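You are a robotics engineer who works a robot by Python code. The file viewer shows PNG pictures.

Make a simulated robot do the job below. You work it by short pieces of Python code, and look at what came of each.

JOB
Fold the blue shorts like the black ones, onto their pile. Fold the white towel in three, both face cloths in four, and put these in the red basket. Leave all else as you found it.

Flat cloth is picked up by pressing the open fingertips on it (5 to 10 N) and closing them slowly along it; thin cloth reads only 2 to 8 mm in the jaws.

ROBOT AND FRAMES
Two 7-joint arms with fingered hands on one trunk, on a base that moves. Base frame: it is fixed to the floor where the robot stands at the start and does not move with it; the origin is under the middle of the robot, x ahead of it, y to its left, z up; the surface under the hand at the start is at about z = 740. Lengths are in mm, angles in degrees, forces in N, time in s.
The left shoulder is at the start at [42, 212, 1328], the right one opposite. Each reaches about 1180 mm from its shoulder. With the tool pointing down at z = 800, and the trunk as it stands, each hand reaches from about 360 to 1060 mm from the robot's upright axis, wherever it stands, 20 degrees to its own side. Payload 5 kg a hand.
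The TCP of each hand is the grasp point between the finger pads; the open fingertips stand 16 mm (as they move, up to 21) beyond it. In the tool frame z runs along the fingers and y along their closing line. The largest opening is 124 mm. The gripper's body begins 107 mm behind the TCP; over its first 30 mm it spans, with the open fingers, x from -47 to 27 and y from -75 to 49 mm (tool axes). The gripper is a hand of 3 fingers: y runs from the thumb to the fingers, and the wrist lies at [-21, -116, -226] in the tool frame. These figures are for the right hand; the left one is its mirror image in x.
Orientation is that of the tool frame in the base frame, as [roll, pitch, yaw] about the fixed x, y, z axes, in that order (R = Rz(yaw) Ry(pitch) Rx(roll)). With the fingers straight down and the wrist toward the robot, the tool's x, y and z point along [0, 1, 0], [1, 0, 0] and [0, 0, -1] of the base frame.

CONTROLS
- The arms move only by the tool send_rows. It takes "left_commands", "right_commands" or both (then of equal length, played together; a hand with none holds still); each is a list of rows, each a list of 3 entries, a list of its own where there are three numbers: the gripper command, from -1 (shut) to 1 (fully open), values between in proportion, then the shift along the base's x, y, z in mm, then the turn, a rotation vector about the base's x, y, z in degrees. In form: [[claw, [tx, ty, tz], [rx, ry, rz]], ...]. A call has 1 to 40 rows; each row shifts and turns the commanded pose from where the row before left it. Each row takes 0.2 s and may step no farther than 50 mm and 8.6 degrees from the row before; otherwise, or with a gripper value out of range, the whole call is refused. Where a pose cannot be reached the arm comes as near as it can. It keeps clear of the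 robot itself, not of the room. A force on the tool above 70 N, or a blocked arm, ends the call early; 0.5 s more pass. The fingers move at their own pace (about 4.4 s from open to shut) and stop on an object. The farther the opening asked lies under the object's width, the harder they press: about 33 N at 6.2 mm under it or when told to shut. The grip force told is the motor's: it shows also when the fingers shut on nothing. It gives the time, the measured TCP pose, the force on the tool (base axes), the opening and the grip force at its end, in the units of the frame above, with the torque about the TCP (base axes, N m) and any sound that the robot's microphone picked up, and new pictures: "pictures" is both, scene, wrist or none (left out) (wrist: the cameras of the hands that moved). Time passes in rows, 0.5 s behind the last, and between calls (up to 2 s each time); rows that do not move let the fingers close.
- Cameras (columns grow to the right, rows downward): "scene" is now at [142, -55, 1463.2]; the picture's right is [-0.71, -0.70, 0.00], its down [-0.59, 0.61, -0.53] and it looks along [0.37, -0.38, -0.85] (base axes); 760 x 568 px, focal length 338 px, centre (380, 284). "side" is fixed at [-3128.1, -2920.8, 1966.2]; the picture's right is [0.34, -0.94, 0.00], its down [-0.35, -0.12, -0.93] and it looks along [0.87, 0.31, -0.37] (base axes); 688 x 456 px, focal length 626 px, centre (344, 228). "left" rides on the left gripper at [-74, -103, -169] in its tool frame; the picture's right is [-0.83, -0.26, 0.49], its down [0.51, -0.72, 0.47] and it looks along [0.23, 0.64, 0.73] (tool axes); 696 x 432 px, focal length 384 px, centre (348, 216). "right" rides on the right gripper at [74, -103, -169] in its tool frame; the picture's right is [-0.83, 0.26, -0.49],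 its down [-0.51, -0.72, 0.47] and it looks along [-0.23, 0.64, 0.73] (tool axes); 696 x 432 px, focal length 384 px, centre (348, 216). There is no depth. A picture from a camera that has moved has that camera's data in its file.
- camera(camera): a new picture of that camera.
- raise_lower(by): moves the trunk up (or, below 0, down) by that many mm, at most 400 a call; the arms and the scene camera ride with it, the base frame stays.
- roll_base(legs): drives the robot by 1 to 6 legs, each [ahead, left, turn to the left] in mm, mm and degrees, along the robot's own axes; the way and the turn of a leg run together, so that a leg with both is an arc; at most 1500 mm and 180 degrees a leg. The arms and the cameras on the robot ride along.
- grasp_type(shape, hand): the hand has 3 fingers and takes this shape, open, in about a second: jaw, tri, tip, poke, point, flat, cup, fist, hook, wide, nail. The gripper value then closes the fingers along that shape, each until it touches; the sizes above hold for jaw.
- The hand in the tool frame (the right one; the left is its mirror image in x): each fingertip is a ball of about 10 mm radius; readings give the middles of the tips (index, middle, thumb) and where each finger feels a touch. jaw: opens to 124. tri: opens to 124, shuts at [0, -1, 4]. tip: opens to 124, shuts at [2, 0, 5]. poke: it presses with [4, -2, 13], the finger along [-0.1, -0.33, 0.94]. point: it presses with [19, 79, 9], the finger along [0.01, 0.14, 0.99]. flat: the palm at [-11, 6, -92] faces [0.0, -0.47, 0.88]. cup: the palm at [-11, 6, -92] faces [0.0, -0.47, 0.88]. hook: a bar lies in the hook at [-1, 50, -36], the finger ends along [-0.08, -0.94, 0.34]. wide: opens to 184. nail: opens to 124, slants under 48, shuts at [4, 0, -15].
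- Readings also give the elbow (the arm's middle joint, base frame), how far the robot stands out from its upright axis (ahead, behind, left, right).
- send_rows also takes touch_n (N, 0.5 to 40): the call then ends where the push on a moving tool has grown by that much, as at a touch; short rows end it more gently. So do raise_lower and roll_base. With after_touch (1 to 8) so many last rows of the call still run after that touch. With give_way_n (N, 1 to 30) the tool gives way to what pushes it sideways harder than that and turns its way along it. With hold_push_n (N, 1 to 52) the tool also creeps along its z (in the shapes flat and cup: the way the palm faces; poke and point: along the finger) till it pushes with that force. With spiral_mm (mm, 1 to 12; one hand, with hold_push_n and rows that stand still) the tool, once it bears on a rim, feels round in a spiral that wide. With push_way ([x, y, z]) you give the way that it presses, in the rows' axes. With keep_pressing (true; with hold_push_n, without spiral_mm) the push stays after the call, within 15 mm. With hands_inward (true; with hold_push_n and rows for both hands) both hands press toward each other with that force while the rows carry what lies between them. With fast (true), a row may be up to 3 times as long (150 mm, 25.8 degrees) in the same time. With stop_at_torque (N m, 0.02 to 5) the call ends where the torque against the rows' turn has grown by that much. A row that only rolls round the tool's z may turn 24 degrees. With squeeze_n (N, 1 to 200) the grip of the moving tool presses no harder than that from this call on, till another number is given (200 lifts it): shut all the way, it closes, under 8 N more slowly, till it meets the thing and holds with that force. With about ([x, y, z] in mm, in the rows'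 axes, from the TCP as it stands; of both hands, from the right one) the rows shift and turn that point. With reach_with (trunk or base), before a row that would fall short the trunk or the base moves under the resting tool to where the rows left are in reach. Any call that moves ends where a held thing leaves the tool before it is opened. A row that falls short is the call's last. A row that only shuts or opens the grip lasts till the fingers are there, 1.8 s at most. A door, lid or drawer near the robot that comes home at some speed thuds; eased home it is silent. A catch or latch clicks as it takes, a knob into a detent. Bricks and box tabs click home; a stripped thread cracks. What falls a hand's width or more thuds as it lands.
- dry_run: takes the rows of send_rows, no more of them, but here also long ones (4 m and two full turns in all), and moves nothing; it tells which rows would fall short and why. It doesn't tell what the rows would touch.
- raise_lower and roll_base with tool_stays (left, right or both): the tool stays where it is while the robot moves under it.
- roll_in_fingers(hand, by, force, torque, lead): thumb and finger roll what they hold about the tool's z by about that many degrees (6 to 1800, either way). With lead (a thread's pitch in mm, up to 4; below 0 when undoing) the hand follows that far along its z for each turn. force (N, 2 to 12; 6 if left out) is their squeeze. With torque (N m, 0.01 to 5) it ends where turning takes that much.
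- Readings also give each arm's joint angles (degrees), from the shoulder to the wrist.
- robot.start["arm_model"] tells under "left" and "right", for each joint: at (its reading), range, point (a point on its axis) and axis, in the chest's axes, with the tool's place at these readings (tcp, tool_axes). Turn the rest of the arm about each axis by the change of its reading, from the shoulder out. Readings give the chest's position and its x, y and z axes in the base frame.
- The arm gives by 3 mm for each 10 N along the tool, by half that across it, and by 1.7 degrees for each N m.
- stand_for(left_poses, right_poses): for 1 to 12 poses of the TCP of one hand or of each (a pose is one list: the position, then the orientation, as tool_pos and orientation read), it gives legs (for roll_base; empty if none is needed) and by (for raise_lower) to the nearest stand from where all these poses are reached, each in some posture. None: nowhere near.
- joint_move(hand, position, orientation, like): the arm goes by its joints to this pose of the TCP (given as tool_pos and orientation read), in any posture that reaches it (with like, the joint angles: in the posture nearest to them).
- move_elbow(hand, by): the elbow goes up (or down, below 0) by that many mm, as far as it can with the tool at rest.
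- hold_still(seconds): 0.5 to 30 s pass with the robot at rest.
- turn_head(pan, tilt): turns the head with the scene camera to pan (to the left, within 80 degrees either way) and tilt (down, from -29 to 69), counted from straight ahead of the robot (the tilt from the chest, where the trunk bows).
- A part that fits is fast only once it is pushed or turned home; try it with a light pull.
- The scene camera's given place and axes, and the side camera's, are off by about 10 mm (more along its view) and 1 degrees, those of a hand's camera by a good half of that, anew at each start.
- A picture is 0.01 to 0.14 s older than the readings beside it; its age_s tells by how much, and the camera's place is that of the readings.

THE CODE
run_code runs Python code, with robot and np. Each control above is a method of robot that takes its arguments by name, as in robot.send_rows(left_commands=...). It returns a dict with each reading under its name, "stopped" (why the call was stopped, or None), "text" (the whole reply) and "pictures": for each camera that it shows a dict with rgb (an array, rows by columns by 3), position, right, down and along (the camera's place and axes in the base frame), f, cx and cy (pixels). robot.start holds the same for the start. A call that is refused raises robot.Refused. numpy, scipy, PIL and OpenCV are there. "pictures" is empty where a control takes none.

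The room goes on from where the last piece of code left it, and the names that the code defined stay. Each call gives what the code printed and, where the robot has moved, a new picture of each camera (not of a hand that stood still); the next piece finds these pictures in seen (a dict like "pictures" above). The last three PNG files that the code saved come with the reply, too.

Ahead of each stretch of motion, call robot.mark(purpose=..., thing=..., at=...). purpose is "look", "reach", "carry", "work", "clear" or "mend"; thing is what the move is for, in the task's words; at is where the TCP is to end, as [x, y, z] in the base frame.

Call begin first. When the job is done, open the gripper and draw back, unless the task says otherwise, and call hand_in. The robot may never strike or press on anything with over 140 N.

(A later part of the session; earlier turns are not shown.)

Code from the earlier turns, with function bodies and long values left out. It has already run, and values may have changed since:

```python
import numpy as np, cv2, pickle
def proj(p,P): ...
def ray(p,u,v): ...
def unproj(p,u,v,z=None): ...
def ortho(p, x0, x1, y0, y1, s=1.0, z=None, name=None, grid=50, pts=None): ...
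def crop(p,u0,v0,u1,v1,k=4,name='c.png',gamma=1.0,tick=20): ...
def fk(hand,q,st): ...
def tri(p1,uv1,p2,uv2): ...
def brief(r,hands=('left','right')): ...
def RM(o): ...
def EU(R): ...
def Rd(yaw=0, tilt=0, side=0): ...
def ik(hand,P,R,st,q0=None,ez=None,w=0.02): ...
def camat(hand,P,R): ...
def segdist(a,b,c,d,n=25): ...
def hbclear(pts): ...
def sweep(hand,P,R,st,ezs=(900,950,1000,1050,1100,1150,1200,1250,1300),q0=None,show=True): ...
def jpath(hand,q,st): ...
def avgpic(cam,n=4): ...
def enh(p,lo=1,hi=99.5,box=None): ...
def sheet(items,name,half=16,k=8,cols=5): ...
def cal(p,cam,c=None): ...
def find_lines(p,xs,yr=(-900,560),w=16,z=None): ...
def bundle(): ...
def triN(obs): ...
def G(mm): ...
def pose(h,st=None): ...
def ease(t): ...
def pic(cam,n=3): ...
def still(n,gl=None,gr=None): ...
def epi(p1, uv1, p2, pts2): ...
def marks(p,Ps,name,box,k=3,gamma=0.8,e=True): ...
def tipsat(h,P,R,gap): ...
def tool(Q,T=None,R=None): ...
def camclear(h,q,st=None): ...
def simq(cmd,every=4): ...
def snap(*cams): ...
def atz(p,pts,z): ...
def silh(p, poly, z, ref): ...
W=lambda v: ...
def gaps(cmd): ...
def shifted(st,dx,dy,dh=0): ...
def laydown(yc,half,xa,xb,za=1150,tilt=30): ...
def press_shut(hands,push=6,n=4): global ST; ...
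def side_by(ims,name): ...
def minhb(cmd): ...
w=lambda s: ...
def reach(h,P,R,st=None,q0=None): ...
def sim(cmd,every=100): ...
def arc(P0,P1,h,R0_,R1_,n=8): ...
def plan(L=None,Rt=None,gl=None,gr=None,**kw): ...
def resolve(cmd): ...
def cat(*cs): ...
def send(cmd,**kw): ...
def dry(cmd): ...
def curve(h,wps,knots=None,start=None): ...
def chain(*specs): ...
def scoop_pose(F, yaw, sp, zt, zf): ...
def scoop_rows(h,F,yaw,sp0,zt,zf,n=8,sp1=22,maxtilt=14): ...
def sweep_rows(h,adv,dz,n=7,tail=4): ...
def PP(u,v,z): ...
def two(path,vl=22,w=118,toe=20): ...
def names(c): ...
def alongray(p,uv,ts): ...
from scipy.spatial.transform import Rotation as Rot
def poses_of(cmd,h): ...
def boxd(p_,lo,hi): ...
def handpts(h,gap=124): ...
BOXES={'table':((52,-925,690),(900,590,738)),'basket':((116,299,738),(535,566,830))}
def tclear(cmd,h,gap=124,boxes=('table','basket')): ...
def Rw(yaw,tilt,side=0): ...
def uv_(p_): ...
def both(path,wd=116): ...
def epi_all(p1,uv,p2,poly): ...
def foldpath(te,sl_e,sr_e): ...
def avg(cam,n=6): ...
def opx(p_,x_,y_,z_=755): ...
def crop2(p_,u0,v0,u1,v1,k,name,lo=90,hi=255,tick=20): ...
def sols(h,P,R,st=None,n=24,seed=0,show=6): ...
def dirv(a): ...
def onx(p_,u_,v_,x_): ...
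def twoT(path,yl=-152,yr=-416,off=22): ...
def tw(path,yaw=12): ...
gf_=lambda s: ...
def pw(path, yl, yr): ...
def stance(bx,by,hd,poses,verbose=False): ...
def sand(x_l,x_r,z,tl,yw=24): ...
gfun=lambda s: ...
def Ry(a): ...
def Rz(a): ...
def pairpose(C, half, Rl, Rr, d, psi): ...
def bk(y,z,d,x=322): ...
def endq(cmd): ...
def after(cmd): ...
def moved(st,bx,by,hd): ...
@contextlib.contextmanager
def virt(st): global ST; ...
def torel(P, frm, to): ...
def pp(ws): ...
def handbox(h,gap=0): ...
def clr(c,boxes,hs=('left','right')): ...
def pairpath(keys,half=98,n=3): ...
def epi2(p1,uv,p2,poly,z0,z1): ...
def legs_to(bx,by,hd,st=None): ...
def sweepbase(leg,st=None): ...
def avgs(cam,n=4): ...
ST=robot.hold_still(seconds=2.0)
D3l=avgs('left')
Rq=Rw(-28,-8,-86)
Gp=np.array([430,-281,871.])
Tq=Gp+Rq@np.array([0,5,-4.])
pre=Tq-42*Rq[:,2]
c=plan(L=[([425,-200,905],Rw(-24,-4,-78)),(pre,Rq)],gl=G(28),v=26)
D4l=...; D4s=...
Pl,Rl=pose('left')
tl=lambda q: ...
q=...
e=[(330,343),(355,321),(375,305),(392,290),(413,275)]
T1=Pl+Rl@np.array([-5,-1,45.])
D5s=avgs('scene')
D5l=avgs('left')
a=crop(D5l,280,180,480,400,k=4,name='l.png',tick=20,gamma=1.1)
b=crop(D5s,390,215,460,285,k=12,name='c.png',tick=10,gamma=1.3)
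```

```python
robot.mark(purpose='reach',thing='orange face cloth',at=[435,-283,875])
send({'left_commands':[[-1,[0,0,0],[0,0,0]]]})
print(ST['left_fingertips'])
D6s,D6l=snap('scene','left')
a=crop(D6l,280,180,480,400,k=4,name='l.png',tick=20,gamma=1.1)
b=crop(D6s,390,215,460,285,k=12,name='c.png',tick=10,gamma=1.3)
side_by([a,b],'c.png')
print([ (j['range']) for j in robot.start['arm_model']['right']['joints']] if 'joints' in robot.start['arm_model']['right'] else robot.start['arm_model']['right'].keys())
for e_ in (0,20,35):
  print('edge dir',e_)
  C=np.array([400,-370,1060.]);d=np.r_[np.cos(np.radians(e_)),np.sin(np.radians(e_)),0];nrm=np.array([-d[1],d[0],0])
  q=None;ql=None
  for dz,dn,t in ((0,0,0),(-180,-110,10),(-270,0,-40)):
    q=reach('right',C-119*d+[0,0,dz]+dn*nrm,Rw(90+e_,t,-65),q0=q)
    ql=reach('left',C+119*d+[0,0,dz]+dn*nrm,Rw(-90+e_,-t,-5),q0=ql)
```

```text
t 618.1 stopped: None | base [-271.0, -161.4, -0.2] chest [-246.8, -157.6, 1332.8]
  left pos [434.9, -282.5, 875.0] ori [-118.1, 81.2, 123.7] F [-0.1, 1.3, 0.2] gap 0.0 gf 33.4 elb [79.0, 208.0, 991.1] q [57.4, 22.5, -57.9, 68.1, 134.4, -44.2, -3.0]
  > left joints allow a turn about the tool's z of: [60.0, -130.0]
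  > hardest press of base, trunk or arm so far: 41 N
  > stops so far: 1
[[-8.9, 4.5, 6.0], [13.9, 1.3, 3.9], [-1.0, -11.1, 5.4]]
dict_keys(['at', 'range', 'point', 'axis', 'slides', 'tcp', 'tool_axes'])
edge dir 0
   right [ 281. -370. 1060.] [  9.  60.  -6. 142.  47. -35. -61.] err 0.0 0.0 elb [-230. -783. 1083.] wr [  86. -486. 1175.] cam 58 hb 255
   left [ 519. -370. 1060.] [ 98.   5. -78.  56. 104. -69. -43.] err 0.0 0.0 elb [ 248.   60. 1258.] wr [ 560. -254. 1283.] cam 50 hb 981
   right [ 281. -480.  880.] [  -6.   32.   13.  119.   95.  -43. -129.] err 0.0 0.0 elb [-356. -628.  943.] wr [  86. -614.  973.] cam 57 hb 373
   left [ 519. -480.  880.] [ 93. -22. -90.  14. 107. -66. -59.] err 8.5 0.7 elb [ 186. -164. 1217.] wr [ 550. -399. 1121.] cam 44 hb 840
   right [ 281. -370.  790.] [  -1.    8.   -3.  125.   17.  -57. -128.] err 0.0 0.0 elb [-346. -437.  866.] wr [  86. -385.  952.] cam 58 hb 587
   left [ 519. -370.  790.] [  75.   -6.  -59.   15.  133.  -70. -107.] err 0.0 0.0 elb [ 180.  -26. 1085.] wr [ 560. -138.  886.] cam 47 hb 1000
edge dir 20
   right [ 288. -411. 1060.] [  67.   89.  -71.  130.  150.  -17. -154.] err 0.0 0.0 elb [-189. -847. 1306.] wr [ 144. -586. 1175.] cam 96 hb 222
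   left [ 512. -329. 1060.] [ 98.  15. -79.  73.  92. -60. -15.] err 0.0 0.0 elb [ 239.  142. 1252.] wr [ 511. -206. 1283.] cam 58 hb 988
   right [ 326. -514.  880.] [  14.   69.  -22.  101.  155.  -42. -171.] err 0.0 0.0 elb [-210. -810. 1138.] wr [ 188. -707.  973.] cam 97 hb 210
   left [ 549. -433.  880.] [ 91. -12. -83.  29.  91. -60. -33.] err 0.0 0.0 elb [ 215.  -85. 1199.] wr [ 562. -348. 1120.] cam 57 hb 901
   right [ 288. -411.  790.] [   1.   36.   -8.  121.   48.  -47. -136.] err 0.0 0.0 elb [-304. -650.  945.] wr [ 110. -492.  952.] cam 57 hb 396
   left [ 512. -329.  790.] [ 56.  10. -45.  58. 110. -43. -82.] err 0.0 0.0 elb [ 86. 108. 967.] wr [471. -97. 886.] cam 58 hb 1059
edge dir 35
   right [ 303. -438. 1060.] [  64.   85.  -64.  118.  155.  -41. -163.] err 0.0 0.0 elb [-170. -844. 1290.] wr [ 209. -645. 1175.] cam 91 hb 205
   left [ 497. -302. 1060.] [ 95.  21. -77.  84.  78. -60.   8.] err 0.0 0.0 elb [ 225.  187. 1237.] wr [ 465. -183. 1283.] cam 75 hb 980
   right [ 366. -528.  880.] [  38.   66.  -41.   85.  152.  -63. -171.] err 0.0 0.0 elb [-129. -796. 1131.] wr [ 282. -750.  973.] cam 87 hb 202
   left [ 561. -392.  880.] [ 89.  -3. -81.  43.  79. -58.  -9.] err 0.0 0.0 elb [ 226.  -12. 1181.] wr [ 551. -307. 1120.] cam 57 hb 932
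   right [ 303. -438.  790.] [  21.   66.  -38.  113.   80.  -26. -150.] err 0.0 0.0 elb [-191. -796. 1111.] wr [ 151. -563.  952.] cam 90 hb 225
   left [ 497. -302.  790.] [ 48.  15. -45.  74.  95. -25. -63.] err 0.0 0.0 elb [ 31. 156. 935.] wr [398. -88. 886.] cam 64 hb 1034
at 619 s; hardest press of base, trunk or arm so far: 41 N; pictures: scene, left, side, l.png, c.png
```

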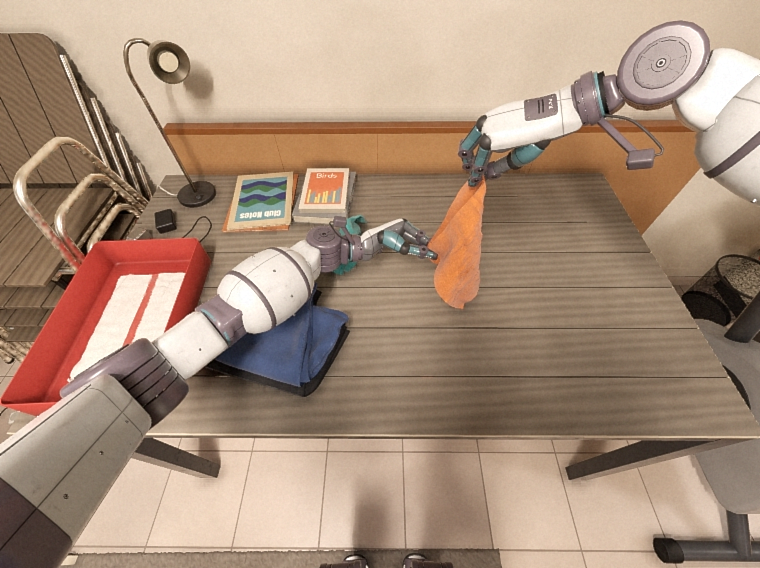

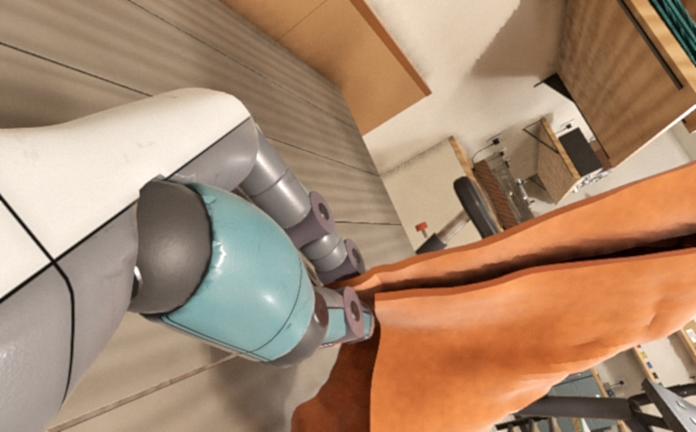

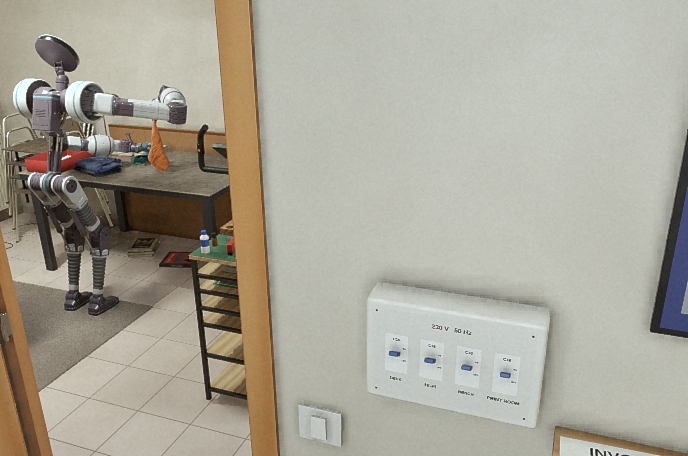

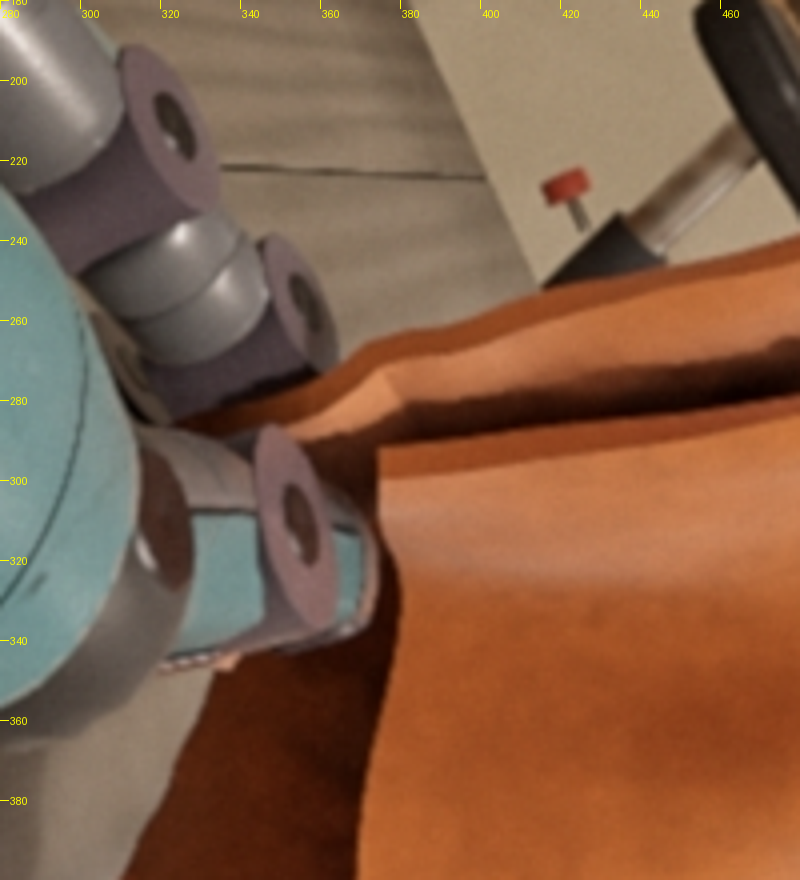

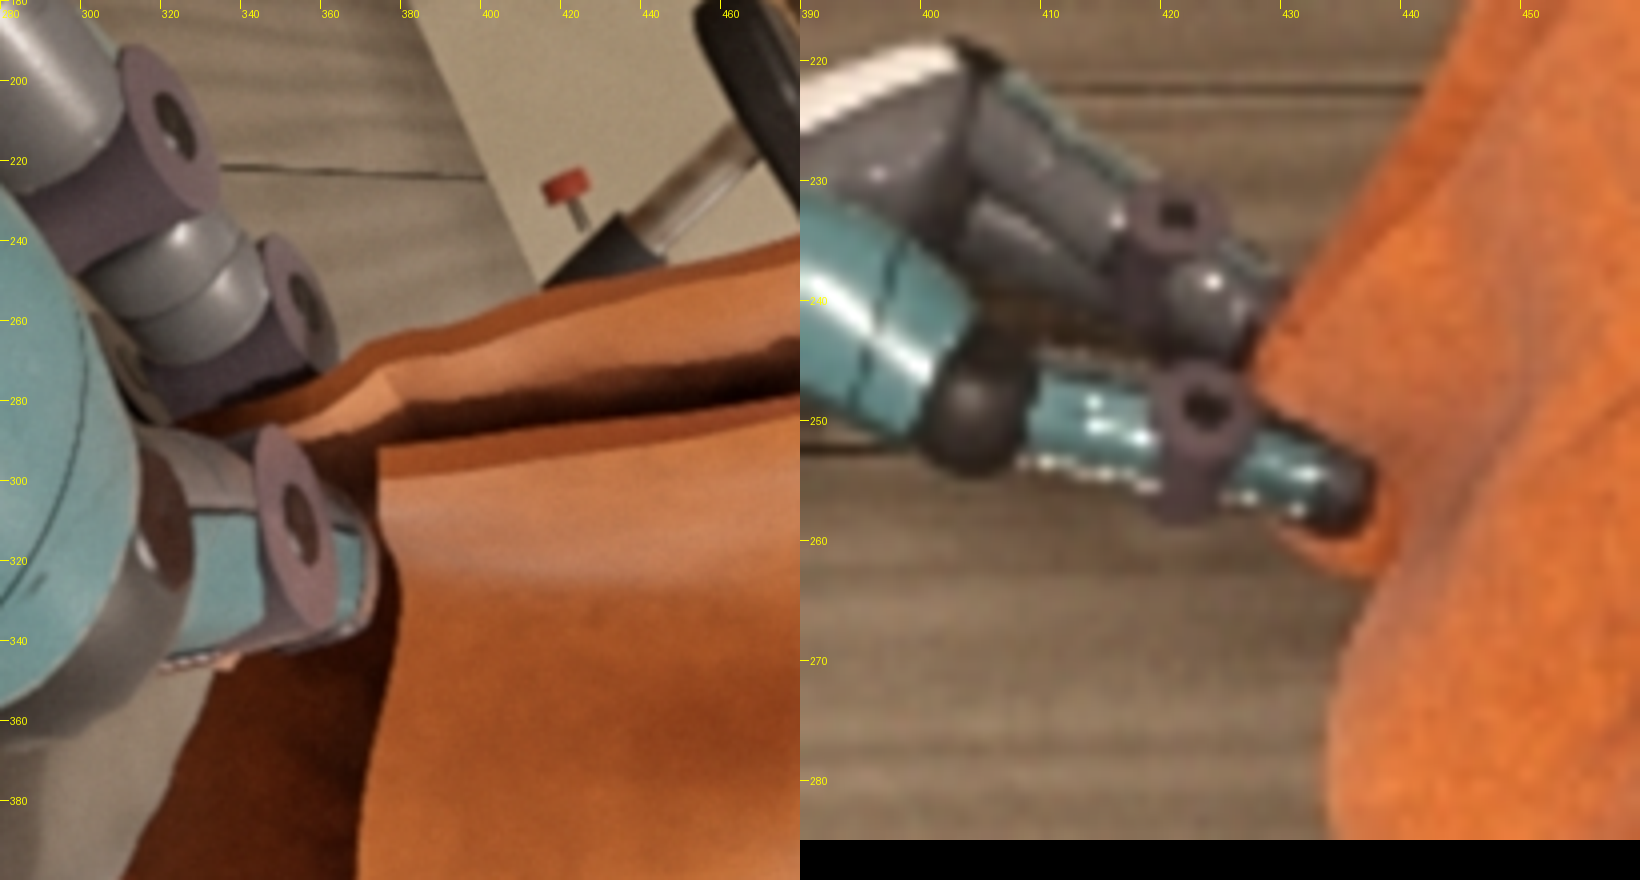

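```python
EH=20.
def ed(e_=None):
    e_=EH if e_ is None else e_
    d=np.r_[np.cos(np.radians(e_)),np.sin(np.radians(e_)),0];return d,np.array([-d[1],d[0],0])
d_,n_=ed()
C=np.array([400,-315,1050.]);HF=117
c=plan(L=[([478,-275,925],Rw(-42,-3,-58)),([505,-275,1000],Rw(-58,2,-28)),(C+HF*d_,Rw(-90+EH,0,-5))],
       Rt=[([352,-335,1100],Rw(98,8,-34)),([308,-348,1072],Rw(105,2,-50)),(C-HF*d_,Rw(90+EH,-4,-62))],v=26,w=6.5,knots=[0,.33,.68,1])
ok=sim(c,4)
pl=poses_of(c,'left');pr=poses_of(c,'right')
print([round(np.linalg.norm(a[0]-b[0])) for a,b in zip(pl,pr)])
print(dry(c))
```

```text
left 3 [ 449. -279.  888.] [ 63.  23. -61.  66. 130. -48.  -3.] elb [ 109.  207. 1020.]
   right 3 [ 386. -328. 1109.] [ 84.  64. -65. 114. 106. -47. -60.] elb [  -6. -786. 1244.]
   left 7 [ 479. -275.  927.] [ 76.  21. -68.  64. 120. -55.  -6.] elb [ 170.  195. 1097.]
   right 7 [ 350. -335. 1099.] [ 81.  70. -65. 122. 100. -41. -65.] elb [ -48. -807. 1252.]
   left 11 [ 501. -275.  983.] [ 86.  21. -73.  66. 110. -58. -11.] elb [ 205.  188. 1166.]
   right 11 [ 316. -345. 1079.] [ 76.  76. -67. 130.  96. -31. -76.] elb [-100. -827. 1261.]
   left 15 [ 509. -275. 1028.] [ 93.  21. -77.  73. 100. -59. -15.] elb [ 222.  188. 1221.]
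   right 15 [ 296. -352. 1060.] [ 70.  80. -69. 133.  95. -21. -91.] elb [-134. -836. 1269.]
   left 19 [ 510. -275. 1049.] [ 97.  21. -80.  77.  94. -60. -17.] elb [ 227.  189. 1248.]
   right 19 [ 290. -355. 1050.] [  68.   82.  -69.  133.   98.  -16. -102.] elb [-146. -839. 1271.]
   left 20 [ 510. -275. 1050.] [ 97.  21. -80.  77.  94. -60. -17.] elb [ 227.  189. 1249.]
   right 20 [ 290. -355. 1050.] [  67.   82.  -69.  133.   98.  -16. -103.] elb [-146. -839. 1271.]
  rows 21 {'err': 0, 'hb': 188, 'arms': 162, 'cam': 56, 'low': 92}
[241, 240, 238, 235, 232, 229, 226, 223, 221, 219, 219, 220, 222, 223, 225, 228, 231, 232, 233, 234, 234]
21 rows: every row is in reach
True
at 620 s; hardest press of base, trunk or arm so far: 41 N; pictures: scene, side
```

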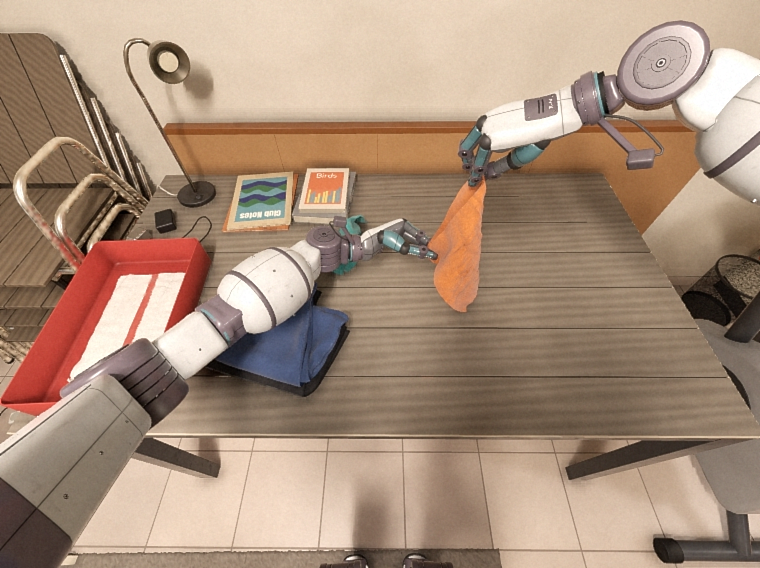

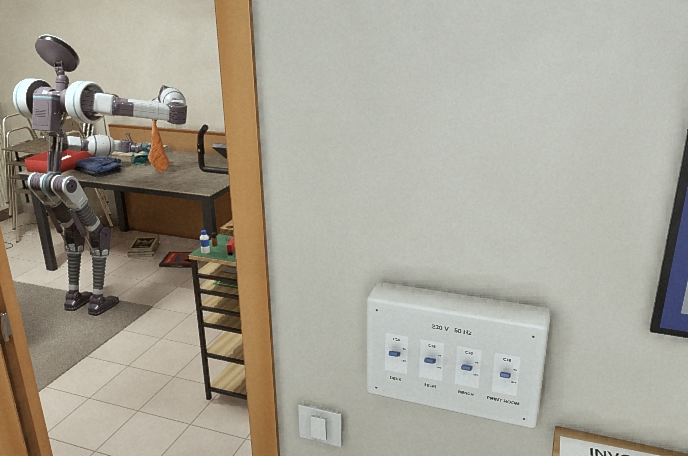

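```python
from scipy.interpolate import PchipInterpolator
def edgepath(keys,C0,e_,hf,sr=-62,sl=-5,n=3):
    # keys: (s to the right of C0, z, lean toward the left, [shift along edge, extra heading])
    K=np.array([list(k)+[0]*(5-len(k)) for k in keys],float)
    t=np.r_[0,np.cumsum(np.linalg.norm(np.diff(K*[1,1,3,1,3],axis=0),axis=1))];f_=PchipInterpolator(t,K)
    tt=np.concatenate([np.linspace(a,b,n+1)[1:] for a,b in zip(t[:-1],t[1:])]);L=[];Rt=[]
    d0,n0=ed(e_)
    for s,z,ln,a,de in f_(tt):
        d,nn=ed(e_+de);Cc=np.r_[C0[:2],z]-s*n0+a*d0
        L.append((Cc+hf*d,Rw(-90+e_+de,-ln,sl)));Rt.append((Cc-hf*d,Rw(90+e_+de,ln,sr)))
    kn=np.r_[0,tt/tt[-1]];kn[-1]=1.0
    return dict(L=L,Rt=Rt,knots=kn)
for EH,sr,C in ((20,-62,np.array([400,-315,1050.])),(10,-62,np.array([400,-315,1050.])),(10,-70,np.array([390,-300,1050.]))):
    d_,n_=ed()
    s1=dict(L=[([478,-275,930],Rw(-44,-3,-58)),(C+HF*d_+[-5,0,-45],Rw(-78+EH,2,-28)),(C+HF*d_,Rw(-90+EH,0,-5))],
       Rt=[([352,-330,1108],Rw(94,8,-34)),(C-HF*d_+[18,5,28],Rw(87+EH,2,-50)),(C-HF*d_,Rw(90+EH,0,sr))],v=26,w=6.5,knots=[0,.33,.68,1])
    s2=edgepath([(0,1050,0),(5,990,5),(75,920,15),(145,865,5)],C,EH,HF,sr)
    s3=edgepath([(145,865,5),(100,835,-15),(45,795,-32),(20,785,-35)],C,EH,HF,sr)
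    c=chain(s1,s2,s3);print(EH,sr,sim(c,8))
```

```text
left 7 [ 479. -275.  932.] [ 77.  21. -68.  62. 120. -57.  -7.] elb [ 174.  189. 1101.]
   right 7 [ 350. -330. 1108.] [ 83.  70. -66. 124.  94. -40. -57.] elb [ -46. -807. 1256.]
   left 15 [ 509. -275. 1031.] [ 93.  21. -77.  73. 100. -60. -15.] elb [ 222.  188. 1222.]
   right 15 [ 296. -354. 1063.] [ 70.  81. -68. 132. 104. -21. -98.] elb [-137. -837. 1271.]
   left 23 [ 513. -282.  982.] [ 95.  17. -83.  71.  92. -61. -18.] elb [ 232.  155. 1231.]
   right 23 [ 293. -362.  982.] [  42.   78.  -52.  125.  140.  -16. -147.] elb [-157. -831. 1219.]
   left 31 [ 555. -399.  856.] [ 86.  -0. -81.  44.  94. -49. -35.] elb [ 220.   13. 1157.]
   right 31 [ 335. -479.  856.] [  29.   72.  -43.  106.  146.  -28. -168.] elb [-171. -818. 1167.]
   left 38 [ 517. -294.  785.] [ 60.  15. -54.  60. 114. -40. -78.] elb [106. 149. 994.]
   right 38 [ 297. -374.  785.] [ 22.  57. -41. 120.  35. -32. -97.] elb [-184. -760. 1052.]
  rows 39 {'err': np.float64(0.1), 'hb': 187, 'arms': 162, 'cam': 57, 'low': 92}
20 -62 True
   left 7 [ 474. -275.  924.] [ 74.  21. -67.  62. 122. -56.  -6.] elb [ 165.  192. 1087.]
   right 7 [ 357. -330. 1108.] [ 83.  69. -66. 123.  96. -41. -56.] elb [ -39. -804. 1254.]
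   left 15 [ 512. -295. 1018.] [ 92.  14. -74.  61. 108. -67. -27.] elb [ 230.  138. 1207.]
   right 15 [ 297. -331. 1071.] [ 72.  77. -69. 137.  61. -25. -48.] elb [-112. -830. 1258.]
   left 23 [ 515. -295. 1041.] [ 96.  16. -78.  69.  98. -65. -31.] elb [ 236.  149. 1240.]
   right 23 [ 285. -335. 1041.] [ 61.  79. -67. 138.  39. -14. -41.] elb [-139. -834. 1249.]
   left 31 [ 540. -437.  865.] [ 89. -12. -81.  27.  97. -60. -48.] elb [ 211.  -83. 1186.]
   right 31 [ 310. -478.  865.] [ 48.  80. -71. 112.  17.  18. -29.] elb [-161. -834. 1230.]
   left 39 [ 520. -320.  787.] [ 65.   9. -54.  47. 118. -53. -86.] elb [ 139.   98. 1019.]
   right 39 [ 289. -361.  787.] [ 49.  63. -78. 123.   1. -36. -45.] elb [ -92. -779. 1118.]
   left 40 [ 519. -314.  785.] [ 65.   9. -54.  47. 118. -53. -87.] elb [ 137.  101. 1017.]
   right 40 [ 288. -355.  785.] [ 49.  62. -78. 123.   0. -37. -46.] elb [ -89. -775. 1112.]
  rows 41 {'err': 0, 'hb': 184, 'arms': 162, 'cam': 53, 'low': 92}
10 -62 True
   left 7 [ 475. -275.  924.] [ 74.  21. -67.  62. 122. -56.  -6.] elb [ 165.  192. 1087.]
   right 7 [ 357. -330. 1108.] [ 83.  69. -66. 123.  96. -41. -56.] elb [ -38. -804. 1254.]
   left 15 [ 502. -280. 1018.] [ 91.  17. -74.  64. 107. -67. -26.] elb [ 225.  158. 1203.]
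   right 15 [ 286. -315. 1071.] [ 69.  77. -67. 139.  51. -25. -41.] elb [-110. -828. 1249.]
   left 23 [ 505. -280. 1041.] [ 96.  18. -77.  72.  98. -65. -30.] elb [ 231.  168. 1237.]
   right 23 [ 275. -320. 1041.] [ 42.  77. -52. 139.  10. -13. -23.] elb [-155. -830. 1213.]
   left 31 [ 530. -422.  865.] [ 88.  -7. -81.  37.  95. -59. -43.] elb [ 219.  -42. 1177.]
   right 31 [ 300. -463.  865.] [ 10.  71. -30. 113.   1.  19. -25.] elb [-222. -817. 1154.]
   left 39 [ 510. -305.  787.] [ 64.  11. -54.  51. 117. -52. -85.] elb [ 130.  118. 1012.]
   right 39 [ 279. -346.  787.] [ 36.  61. -66. 123.  -8. -30. -49.] elb [-134. -774. 1087.]
   left 40 [ 509. -299.  785.] [ 63.  12. -54.  51. 118. -53. -86.] elb [ 127.  121. 1010.]
   right 40 [ 278. -340.  785.] [ 36.  61. -67. 123.  -8. -31. -50.] elb [-132. -770. 1082.]
  rows 41 {'err': 0, 'hb': 183, 'arms': 161, 'cam': 54, 'low': 92}
10 -70 True
at 620 s; hardest press of base, trunk or arm so far: 41 N; pictures: none, as the robot has not moved
```

```python
def merge(c,k=2):
    o={}
    for h,rows in resolve(c).items():
        o[h]=[]
        for i in range(0,len(rows),k):
            g=rows[i:i+k];R_=Rot.identity()
            for r_ in g:R_=Rot.from_rotvec(r_[2],degrees=True)*R_
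            o[h].append([g[-1][0],np.sum([r_[1] for r_ in g],0).tolist(),R_.as_rotvec(degrees=True).tolist()])
    return o
def full(e_,sr,C,l1=12):
    d_,n_=ed(e_)
    s1=dict(L=[([478,-275,930],Rw(-44,-3,-58)),(C+HF*d_+[-5,0,-45],Rw(-78+e_,2,-28)),(C+HF*d_,Rw(-90+e_,0,-5))],
       Rt=[([352,-330,1108],Rw(94,8,-32)),(C-HF*d_+[18,5,28],Rw(87+e_,2,sr+12)),(C-HF*d_,Rw(90+e_,0,sr))],v=26,w=6.5,knots=[0,.33,.68,1])
    s2=edgepath([(0,1050,0),(5,990,3),(75,920,l1),(145,865,0)],C,e_,HF,sr)
    s3=edgepath([(145,865,0),(100,835,-15),(45,795,-32),(20,785,-35)],C,e_,HF,sr)
    return s1,s2,s3
for e_,sr,C in ((20,-62,[400,-315,1050.]),(10,-62,[400,-300,1050.]),(20,-52,[400,-300,1050.]),(28,-58,[420,-290,1050.])):
    c=chain(*full(e_,sr,np.array(C)));print(e_,sr,sim(c,1000));print(robot.dry_run(**merge(c))['text'])
```

```text
   left 36 [ 517. -294.  785.] [ 60.  15. -54.  60. 114. -41. -78.] elb [105. 149. 994.]
   right 36 [ 297. -374.  785.] [ 21.  57. -40. 120.  36. -32. -98.] elb [-188. -757. 1047.]
  rows 37 {'err': np.float64(0.1), 'hb': 186, 'arms': 162, 'cam': 57, 'low': 92}
20 -62 True
every row is in reach
left fingertips at the last pose, as now bent (base frame): [[510.0, -304.0, 784.0], [533.0, -290.0, 781.0], [513.0, -289.0, 775.0]]
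right fingertips at the last pose, as now bent (base frame): [[298.0, -376.0, 775.0], [303.0, -362.0, 795.0], [303.0, -379.0, 791.0]]
   left 38 [ 519. -299.  785.] [ 64.  11. -53.  48. 118. -54. -87.] elb [ 134.  111. 1016.]
   right 38 [ 288. -340.  785.] [ 50.  60. -79. 123.  -0. -39. -45.] elb [ -81. -768. 1104.]
  rows 39 {'err': 0, 'hb': 182, 'arms': 162, 'cam': 54, 'low': 92}
10 -62 True
every row is in reach
left fingertips at the last pose, as now bent (base frame): [[510.0, -308.0, 784.0], [535.0, -298.0, 781.0], [516.0, -294.0, 775.0]]
right fingertips at the last pose, as now bent (base frame): [[289.0, -342.0, 775.0], [297.0, -329.0, 795.0], [293.0, -346.0, 791.0]]
   left 36 [ 517. -279.  785.] [ 60.  16. -53.  60. 115. -41. -78.] elb [102. 159. 993.]
   right 36 [ 297. -359.  785.] [ 37.  58. -56. 122.  30. -42. -78.] elb [-122. -762. 1072.]
  rows 37 {'err': 0, 'hb': 182, 'arms': 163, 'cam': 57, 'low': 92}
20 -52 True
every row is in reach
left fingertips at the last pose, as now bent (base frame): [[510.0, -289.0, 784.0], [533.0, -275.0, 781.0], [513.0, -273.0, 775.0]]
right fingertips at the last pose, as now bent (base frame): [[296.0, -362.0, 775.0], [306.0, -347.0, 793.0], [303.0, -365.0, 790.0]]
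   left 36 [ 533. -253.  785.] [ 58.  19. -53.  65. 112. -33. -73.] elb [ 89. 182. 989.]
   right 36 [ 326. -363.  785.] [  40.   61.  -58.  116.   47.  -30. -101.] elb [-115. -772. 1091.]
  rows 37 {'err': 0, 'hb': 181, 'arms': 162, 'cam': 57, 'low': 92}
28 -58 True
every row is in reach
left fingertips at the last pose, as now bent (base frame): [[527.0, -264.0, 784.0], [548.0, -247.0, 781.0], [528.0, -248.0, 775.0]]
right fingertips at the last pose, as now bent (base frame): [[326.0, -365.0, 775.0], [331.0, -350.0, 794.0], [332.0, -367.0, 790.0]]
at 620 s; hardest press of base, trunk or arm so far: 41 N; pictures: scene, side
```

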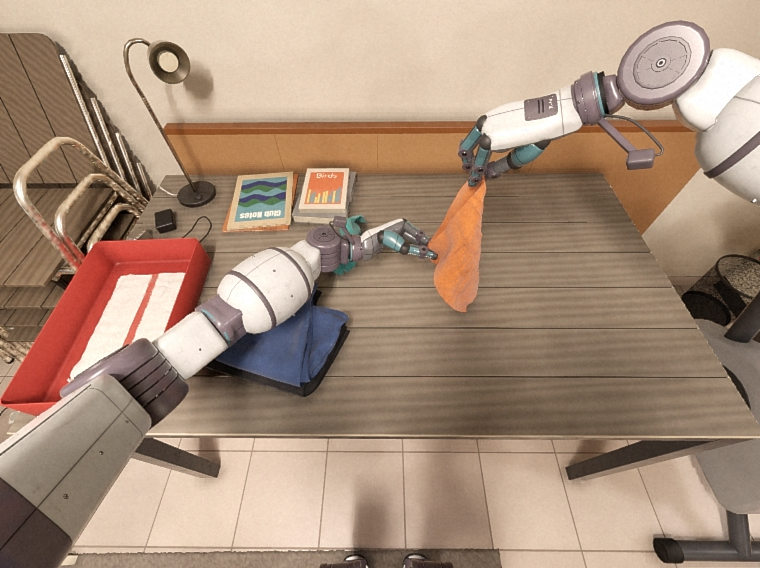

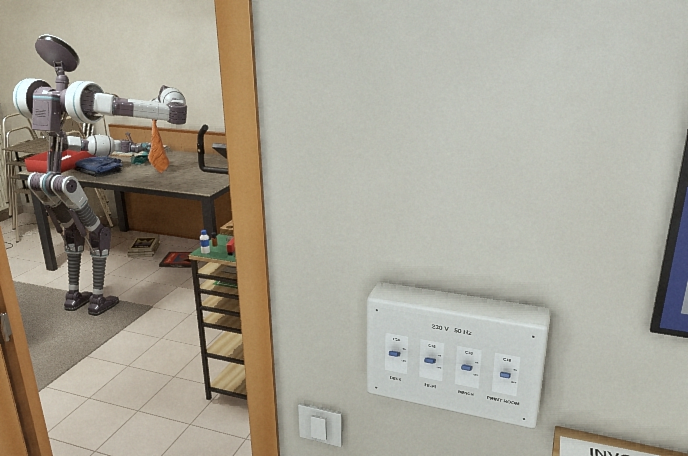

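```python
EH=20;SR=-58;C=np.array([400,-305,1040.])
s1,s2,s3=full(EH,SR,C)
c=plan(**s1,tail=2)
if sim(c):
    robot.mark(purpose='work',thing='orange face cloth',at=(C+HF*ed()[0]).round().tolist())
    send(c);print(ST['left_fingertips'],ST['right_fingertips'])
    E1s,E1r,E1l=snap('scene','right','left')
    crop(E1s,380,140,560,330,k=5,name='c.png',tick=10)
```

```text
left 22 [ 510. -265. 1040.] [ 96.  22. -79.  77.  94. -59. -18.] elb [ 224.  196. 1242.]
   right 22 [ 290. -345. 1040.] [  67.   80.  -69.  132.  102.  -18. -102.] elb [-134. -835. 1262.]
  rows 23 {'err': 0, 'hb': 187, 'arms': 163, 'cam': 57, 'low': 92}
t 624.7 stopped: None | base [-271.0, -161.4, -0.2] chest [-246.8, -157.4, 1332.8]
  left pos [509.5, -264.8, 1040.2] ori [179.9, 5.3, 20.5] F [-1.9, -0.9, -0.8] gap 0.0 gf 33.2 elb [223.0, 197.9, 1244.9] q [96.5, 21.9, -80.1, 77.4, 94.1, -58.8, -17.2]
  right pos [290.3, -344.4, 1040.5] ori [179.6, 58.0, -160.1] F [1.9, 1.3, 0.1] gap 0.0 gf 33.0 elb [-135.1, -835.0, 1259.0] q [65.6, 79.8, -67.2, 131.7, 102.9, -18.5, -102.9]
  > left joints allow a turn about the tool's z of: [90.0, -200.0]
  > right joints allow a turn about the tool's z of: [150.0, -150.0]
  > hardest press of base, trunk or arm so far: 41 N
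  > stops so far: 1
[[-8.9, 4.5, 6.0], [17.2, -0.6, 2.9], [-1.1, -10.0, 5.8]] [[9.2, 3.9, 5.2], [-15.5, 2.1, 2.8], [-2.1, -8.9, 2.9]]
at 625 s; hardest press of base, trunk or arm so far: 41 N; pictures: scene, right, left, side, c.png
```

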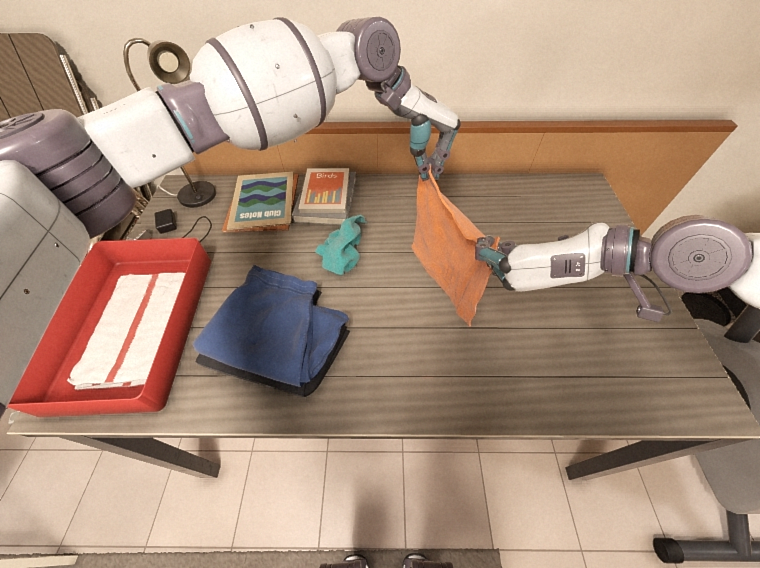

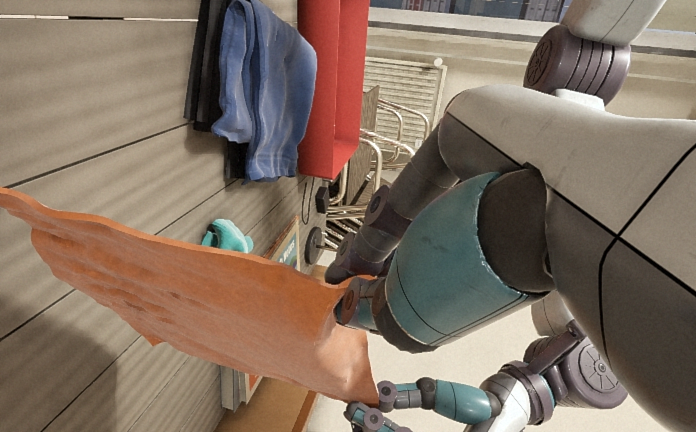

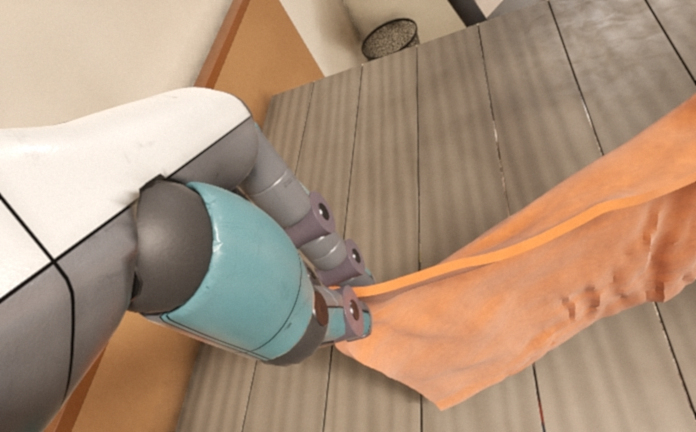

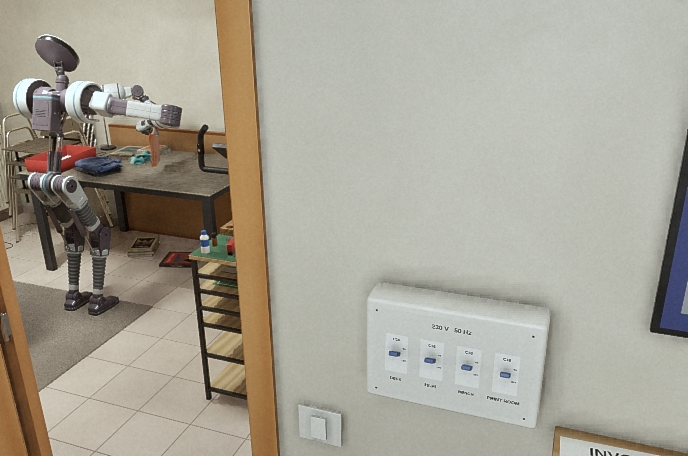

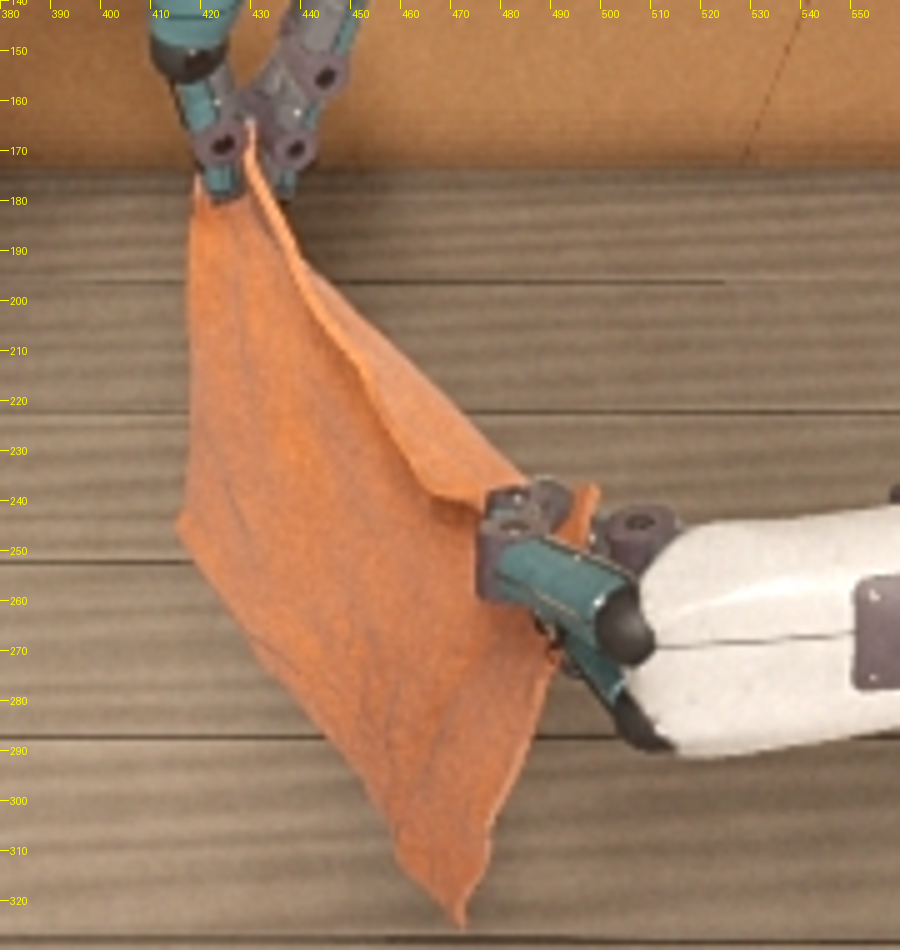

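```python
E1s,E1r,E1l=snap('scene','right','left')
d_,n_=ed()
fr=lambda q:np.array([(np.array(q)-C)@d_,(np.array(q)-C)@n_,q[2]]).round()
q=triN([(E1s,(415.5,245)),(E1l,(441,409)),(E1r,(153,345))]);print('P6',q,fr(q[0]))
for z in (770,780,790,800,810):
    q=unproj(E1s,472,325,z);print('P5',q.round(),fr(q),proj(E1r,q)[0].round())
bot=[(153,345),(160,340),(130,325),(100,305),(60,275),(32,243),(30,225),(0,205)]
for uv in [(419,252),(430,268),(442,283),(452,295),(459,307),(462,313)]:
    q,e=epi2(E1s,uv,E1r,bot,750,900);print('bot',uv,e,fr(q))
side=[(0,187),(30,196),(45,207),(100,216),(150,234),(250,253),(330,282),(372,277)]
for uv in [(475,315),(478,305),(483,292),(489,275),(498,238)]:
    q,e=epi2(E1s,uv,E1r,side,750,1100);print('near side',uv,e,fr(q))
topl=[(330,290),(370,292),(420,276),(470,263),(520,246),(570,225),(610,206),(650,197),(696,186)]
for uv in [(430,164),(433,178),(441,195),(452,213),(460,229),(466,238)]:
    q,e=epi2(E1s,uv,E1l,topl,1000,1100);print('top',uv,e,fr(q))
crop(E1r,0,170,420,432,k=3,name='r.png')
crop(E1s,380,140,560,330,k=5,name='c.png',tick=10)
```

```text
P6 (array([ 516.9, -248.4,  796.5]), [[-1.6, 3.0], [-3.6, -6.1], [4.3, 2.0]]) [129.  13. 796.]
P5 [ 295. -370.  770.] [-121.  -25.  770.] [-69. 224.]
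P5 [ 290. -367.  780.] [-125.  -20.  780.] [-55. 217.]
P5 [ 284. -364.  790.] [-129.  -16.  790.] [-40. 210.]
P5 [ 279. -361.  800.] [-133.  -11.  800.] [-26. 203.]
P5 [ 273. -358.  810.] [-137.   -6.  810.] [-11. 196.]
bot (419, 252) 0.1 [100.  12. 811.]
bot (430, 268) 0.2 [ 49.   4. 800.]
bot (442, 283) 0.2 [ -4.  -2. 800.]
bot (452, 295) 0.1 [-46.  -7. 802.]
bot (459, 307) 0.0 [-82.  -5. 803.]
bot (462, 313) 0.2 [-101.   -2.  808.]
near side (475, 315) 0.1 [-136.   -4.  852.]
near side (478, 305) 0.2 [-135.   -2.  890.]
near side (483, 292) 0.1 [-132.   -4.  932.]
near side (489, 275) 0.2 [-132.   -2.  985.]
near side (498, 238) 45.6 [-114.   -7. 1062.]
top (430, 164) 0.6 [ 115.    5. 1060.]
top (433, 178) 0.0 [  63.   25. 1066.]
top (441, 195) 0.0 [  42.   15. 1040.]
top (452, 213) 0.1 [ -30.   32. 1058.]
top (460, 229) 0.0 [ -46.   19. 1030.]
top (466, 238) 1.6 [ -47.    0. 1000.]
at 628 s; hardest press of base, trunk or arm so far: 41 N; pictures: r.png, c.png
```

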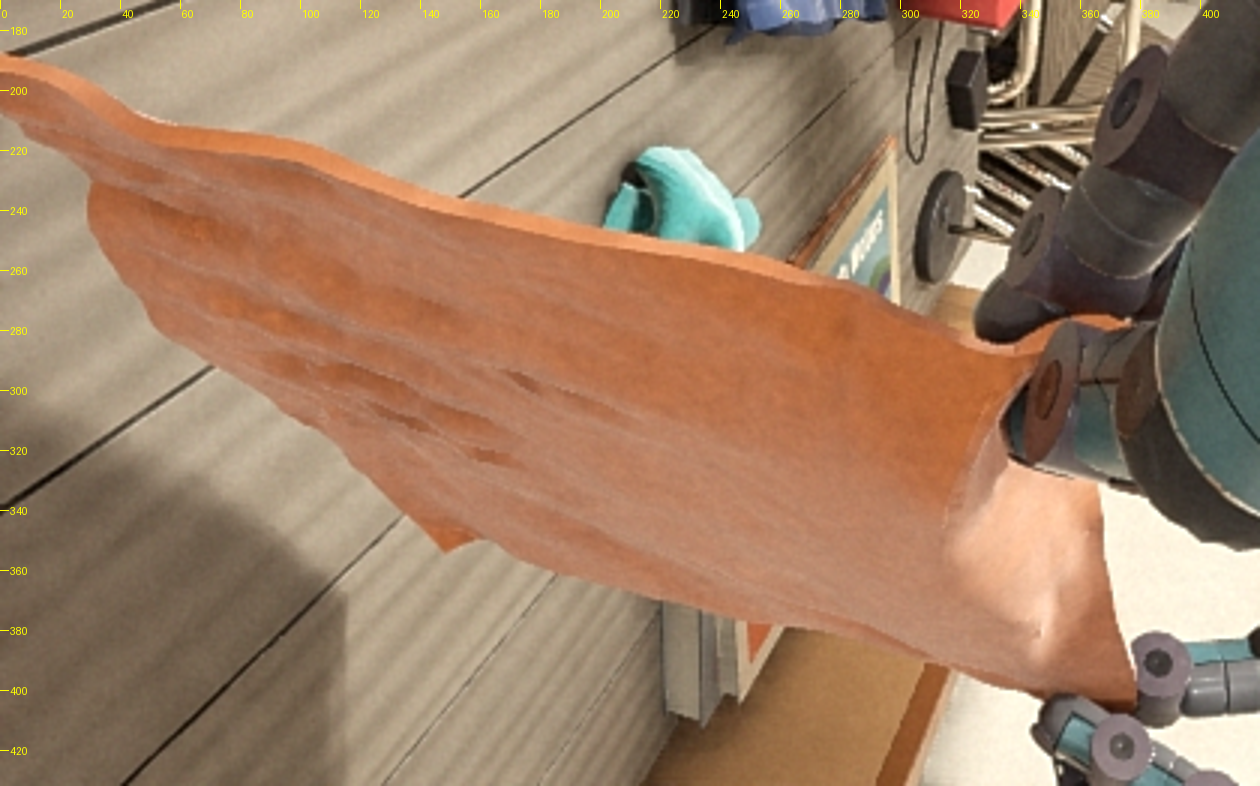

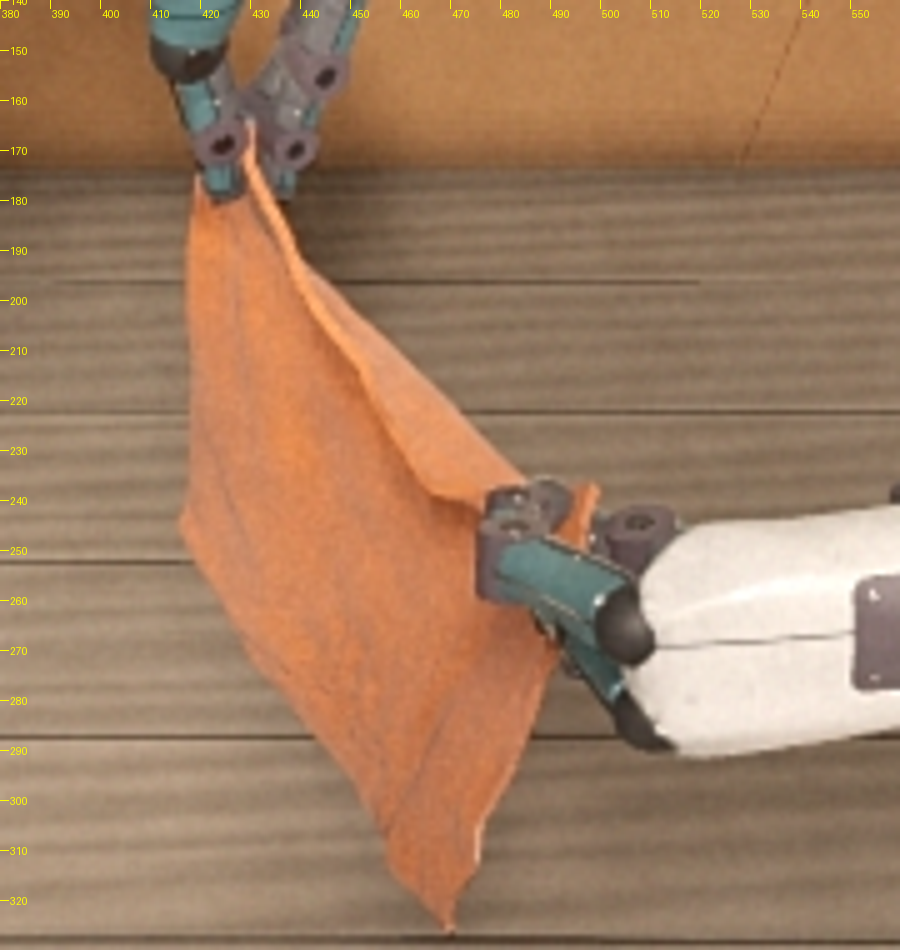

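```python
E2s,E2r,E2l=avgs('scene'),avgs('right'),avgs('left')
a=crop(E2l,320,310,520,432,k=5,name='l.png',gamma=1.2)
b=crop(E2r,100,290,260,410,k=5,name='r.png',gamma=1.2)
side_by([a,b],'r.png')
a=crop(E2s,405,215,445,275,k=14,name='c.png',tick=10,gamma=1.4)
b=crop(E2s,445,280,495,335,k=14,name='c.png',tick=10,gamma=1.4)
side_by([a,b],'c.png')
sd=[robot.camera(camera='side')['pictures']['side'] for _ in range(4)]
E2d=dict(sd[0]);E2d['rgb']=np.mean([p_['rgb'] for p_ in sd],0).astype('u1')
I=crop(E2d,130,120,180,175,k=16,name='l.png',tick=10)
```

```text
at 628 s; hardest press of base, trunk or arm so far: 41 N; pictures: r.png, c.png, l.png
```

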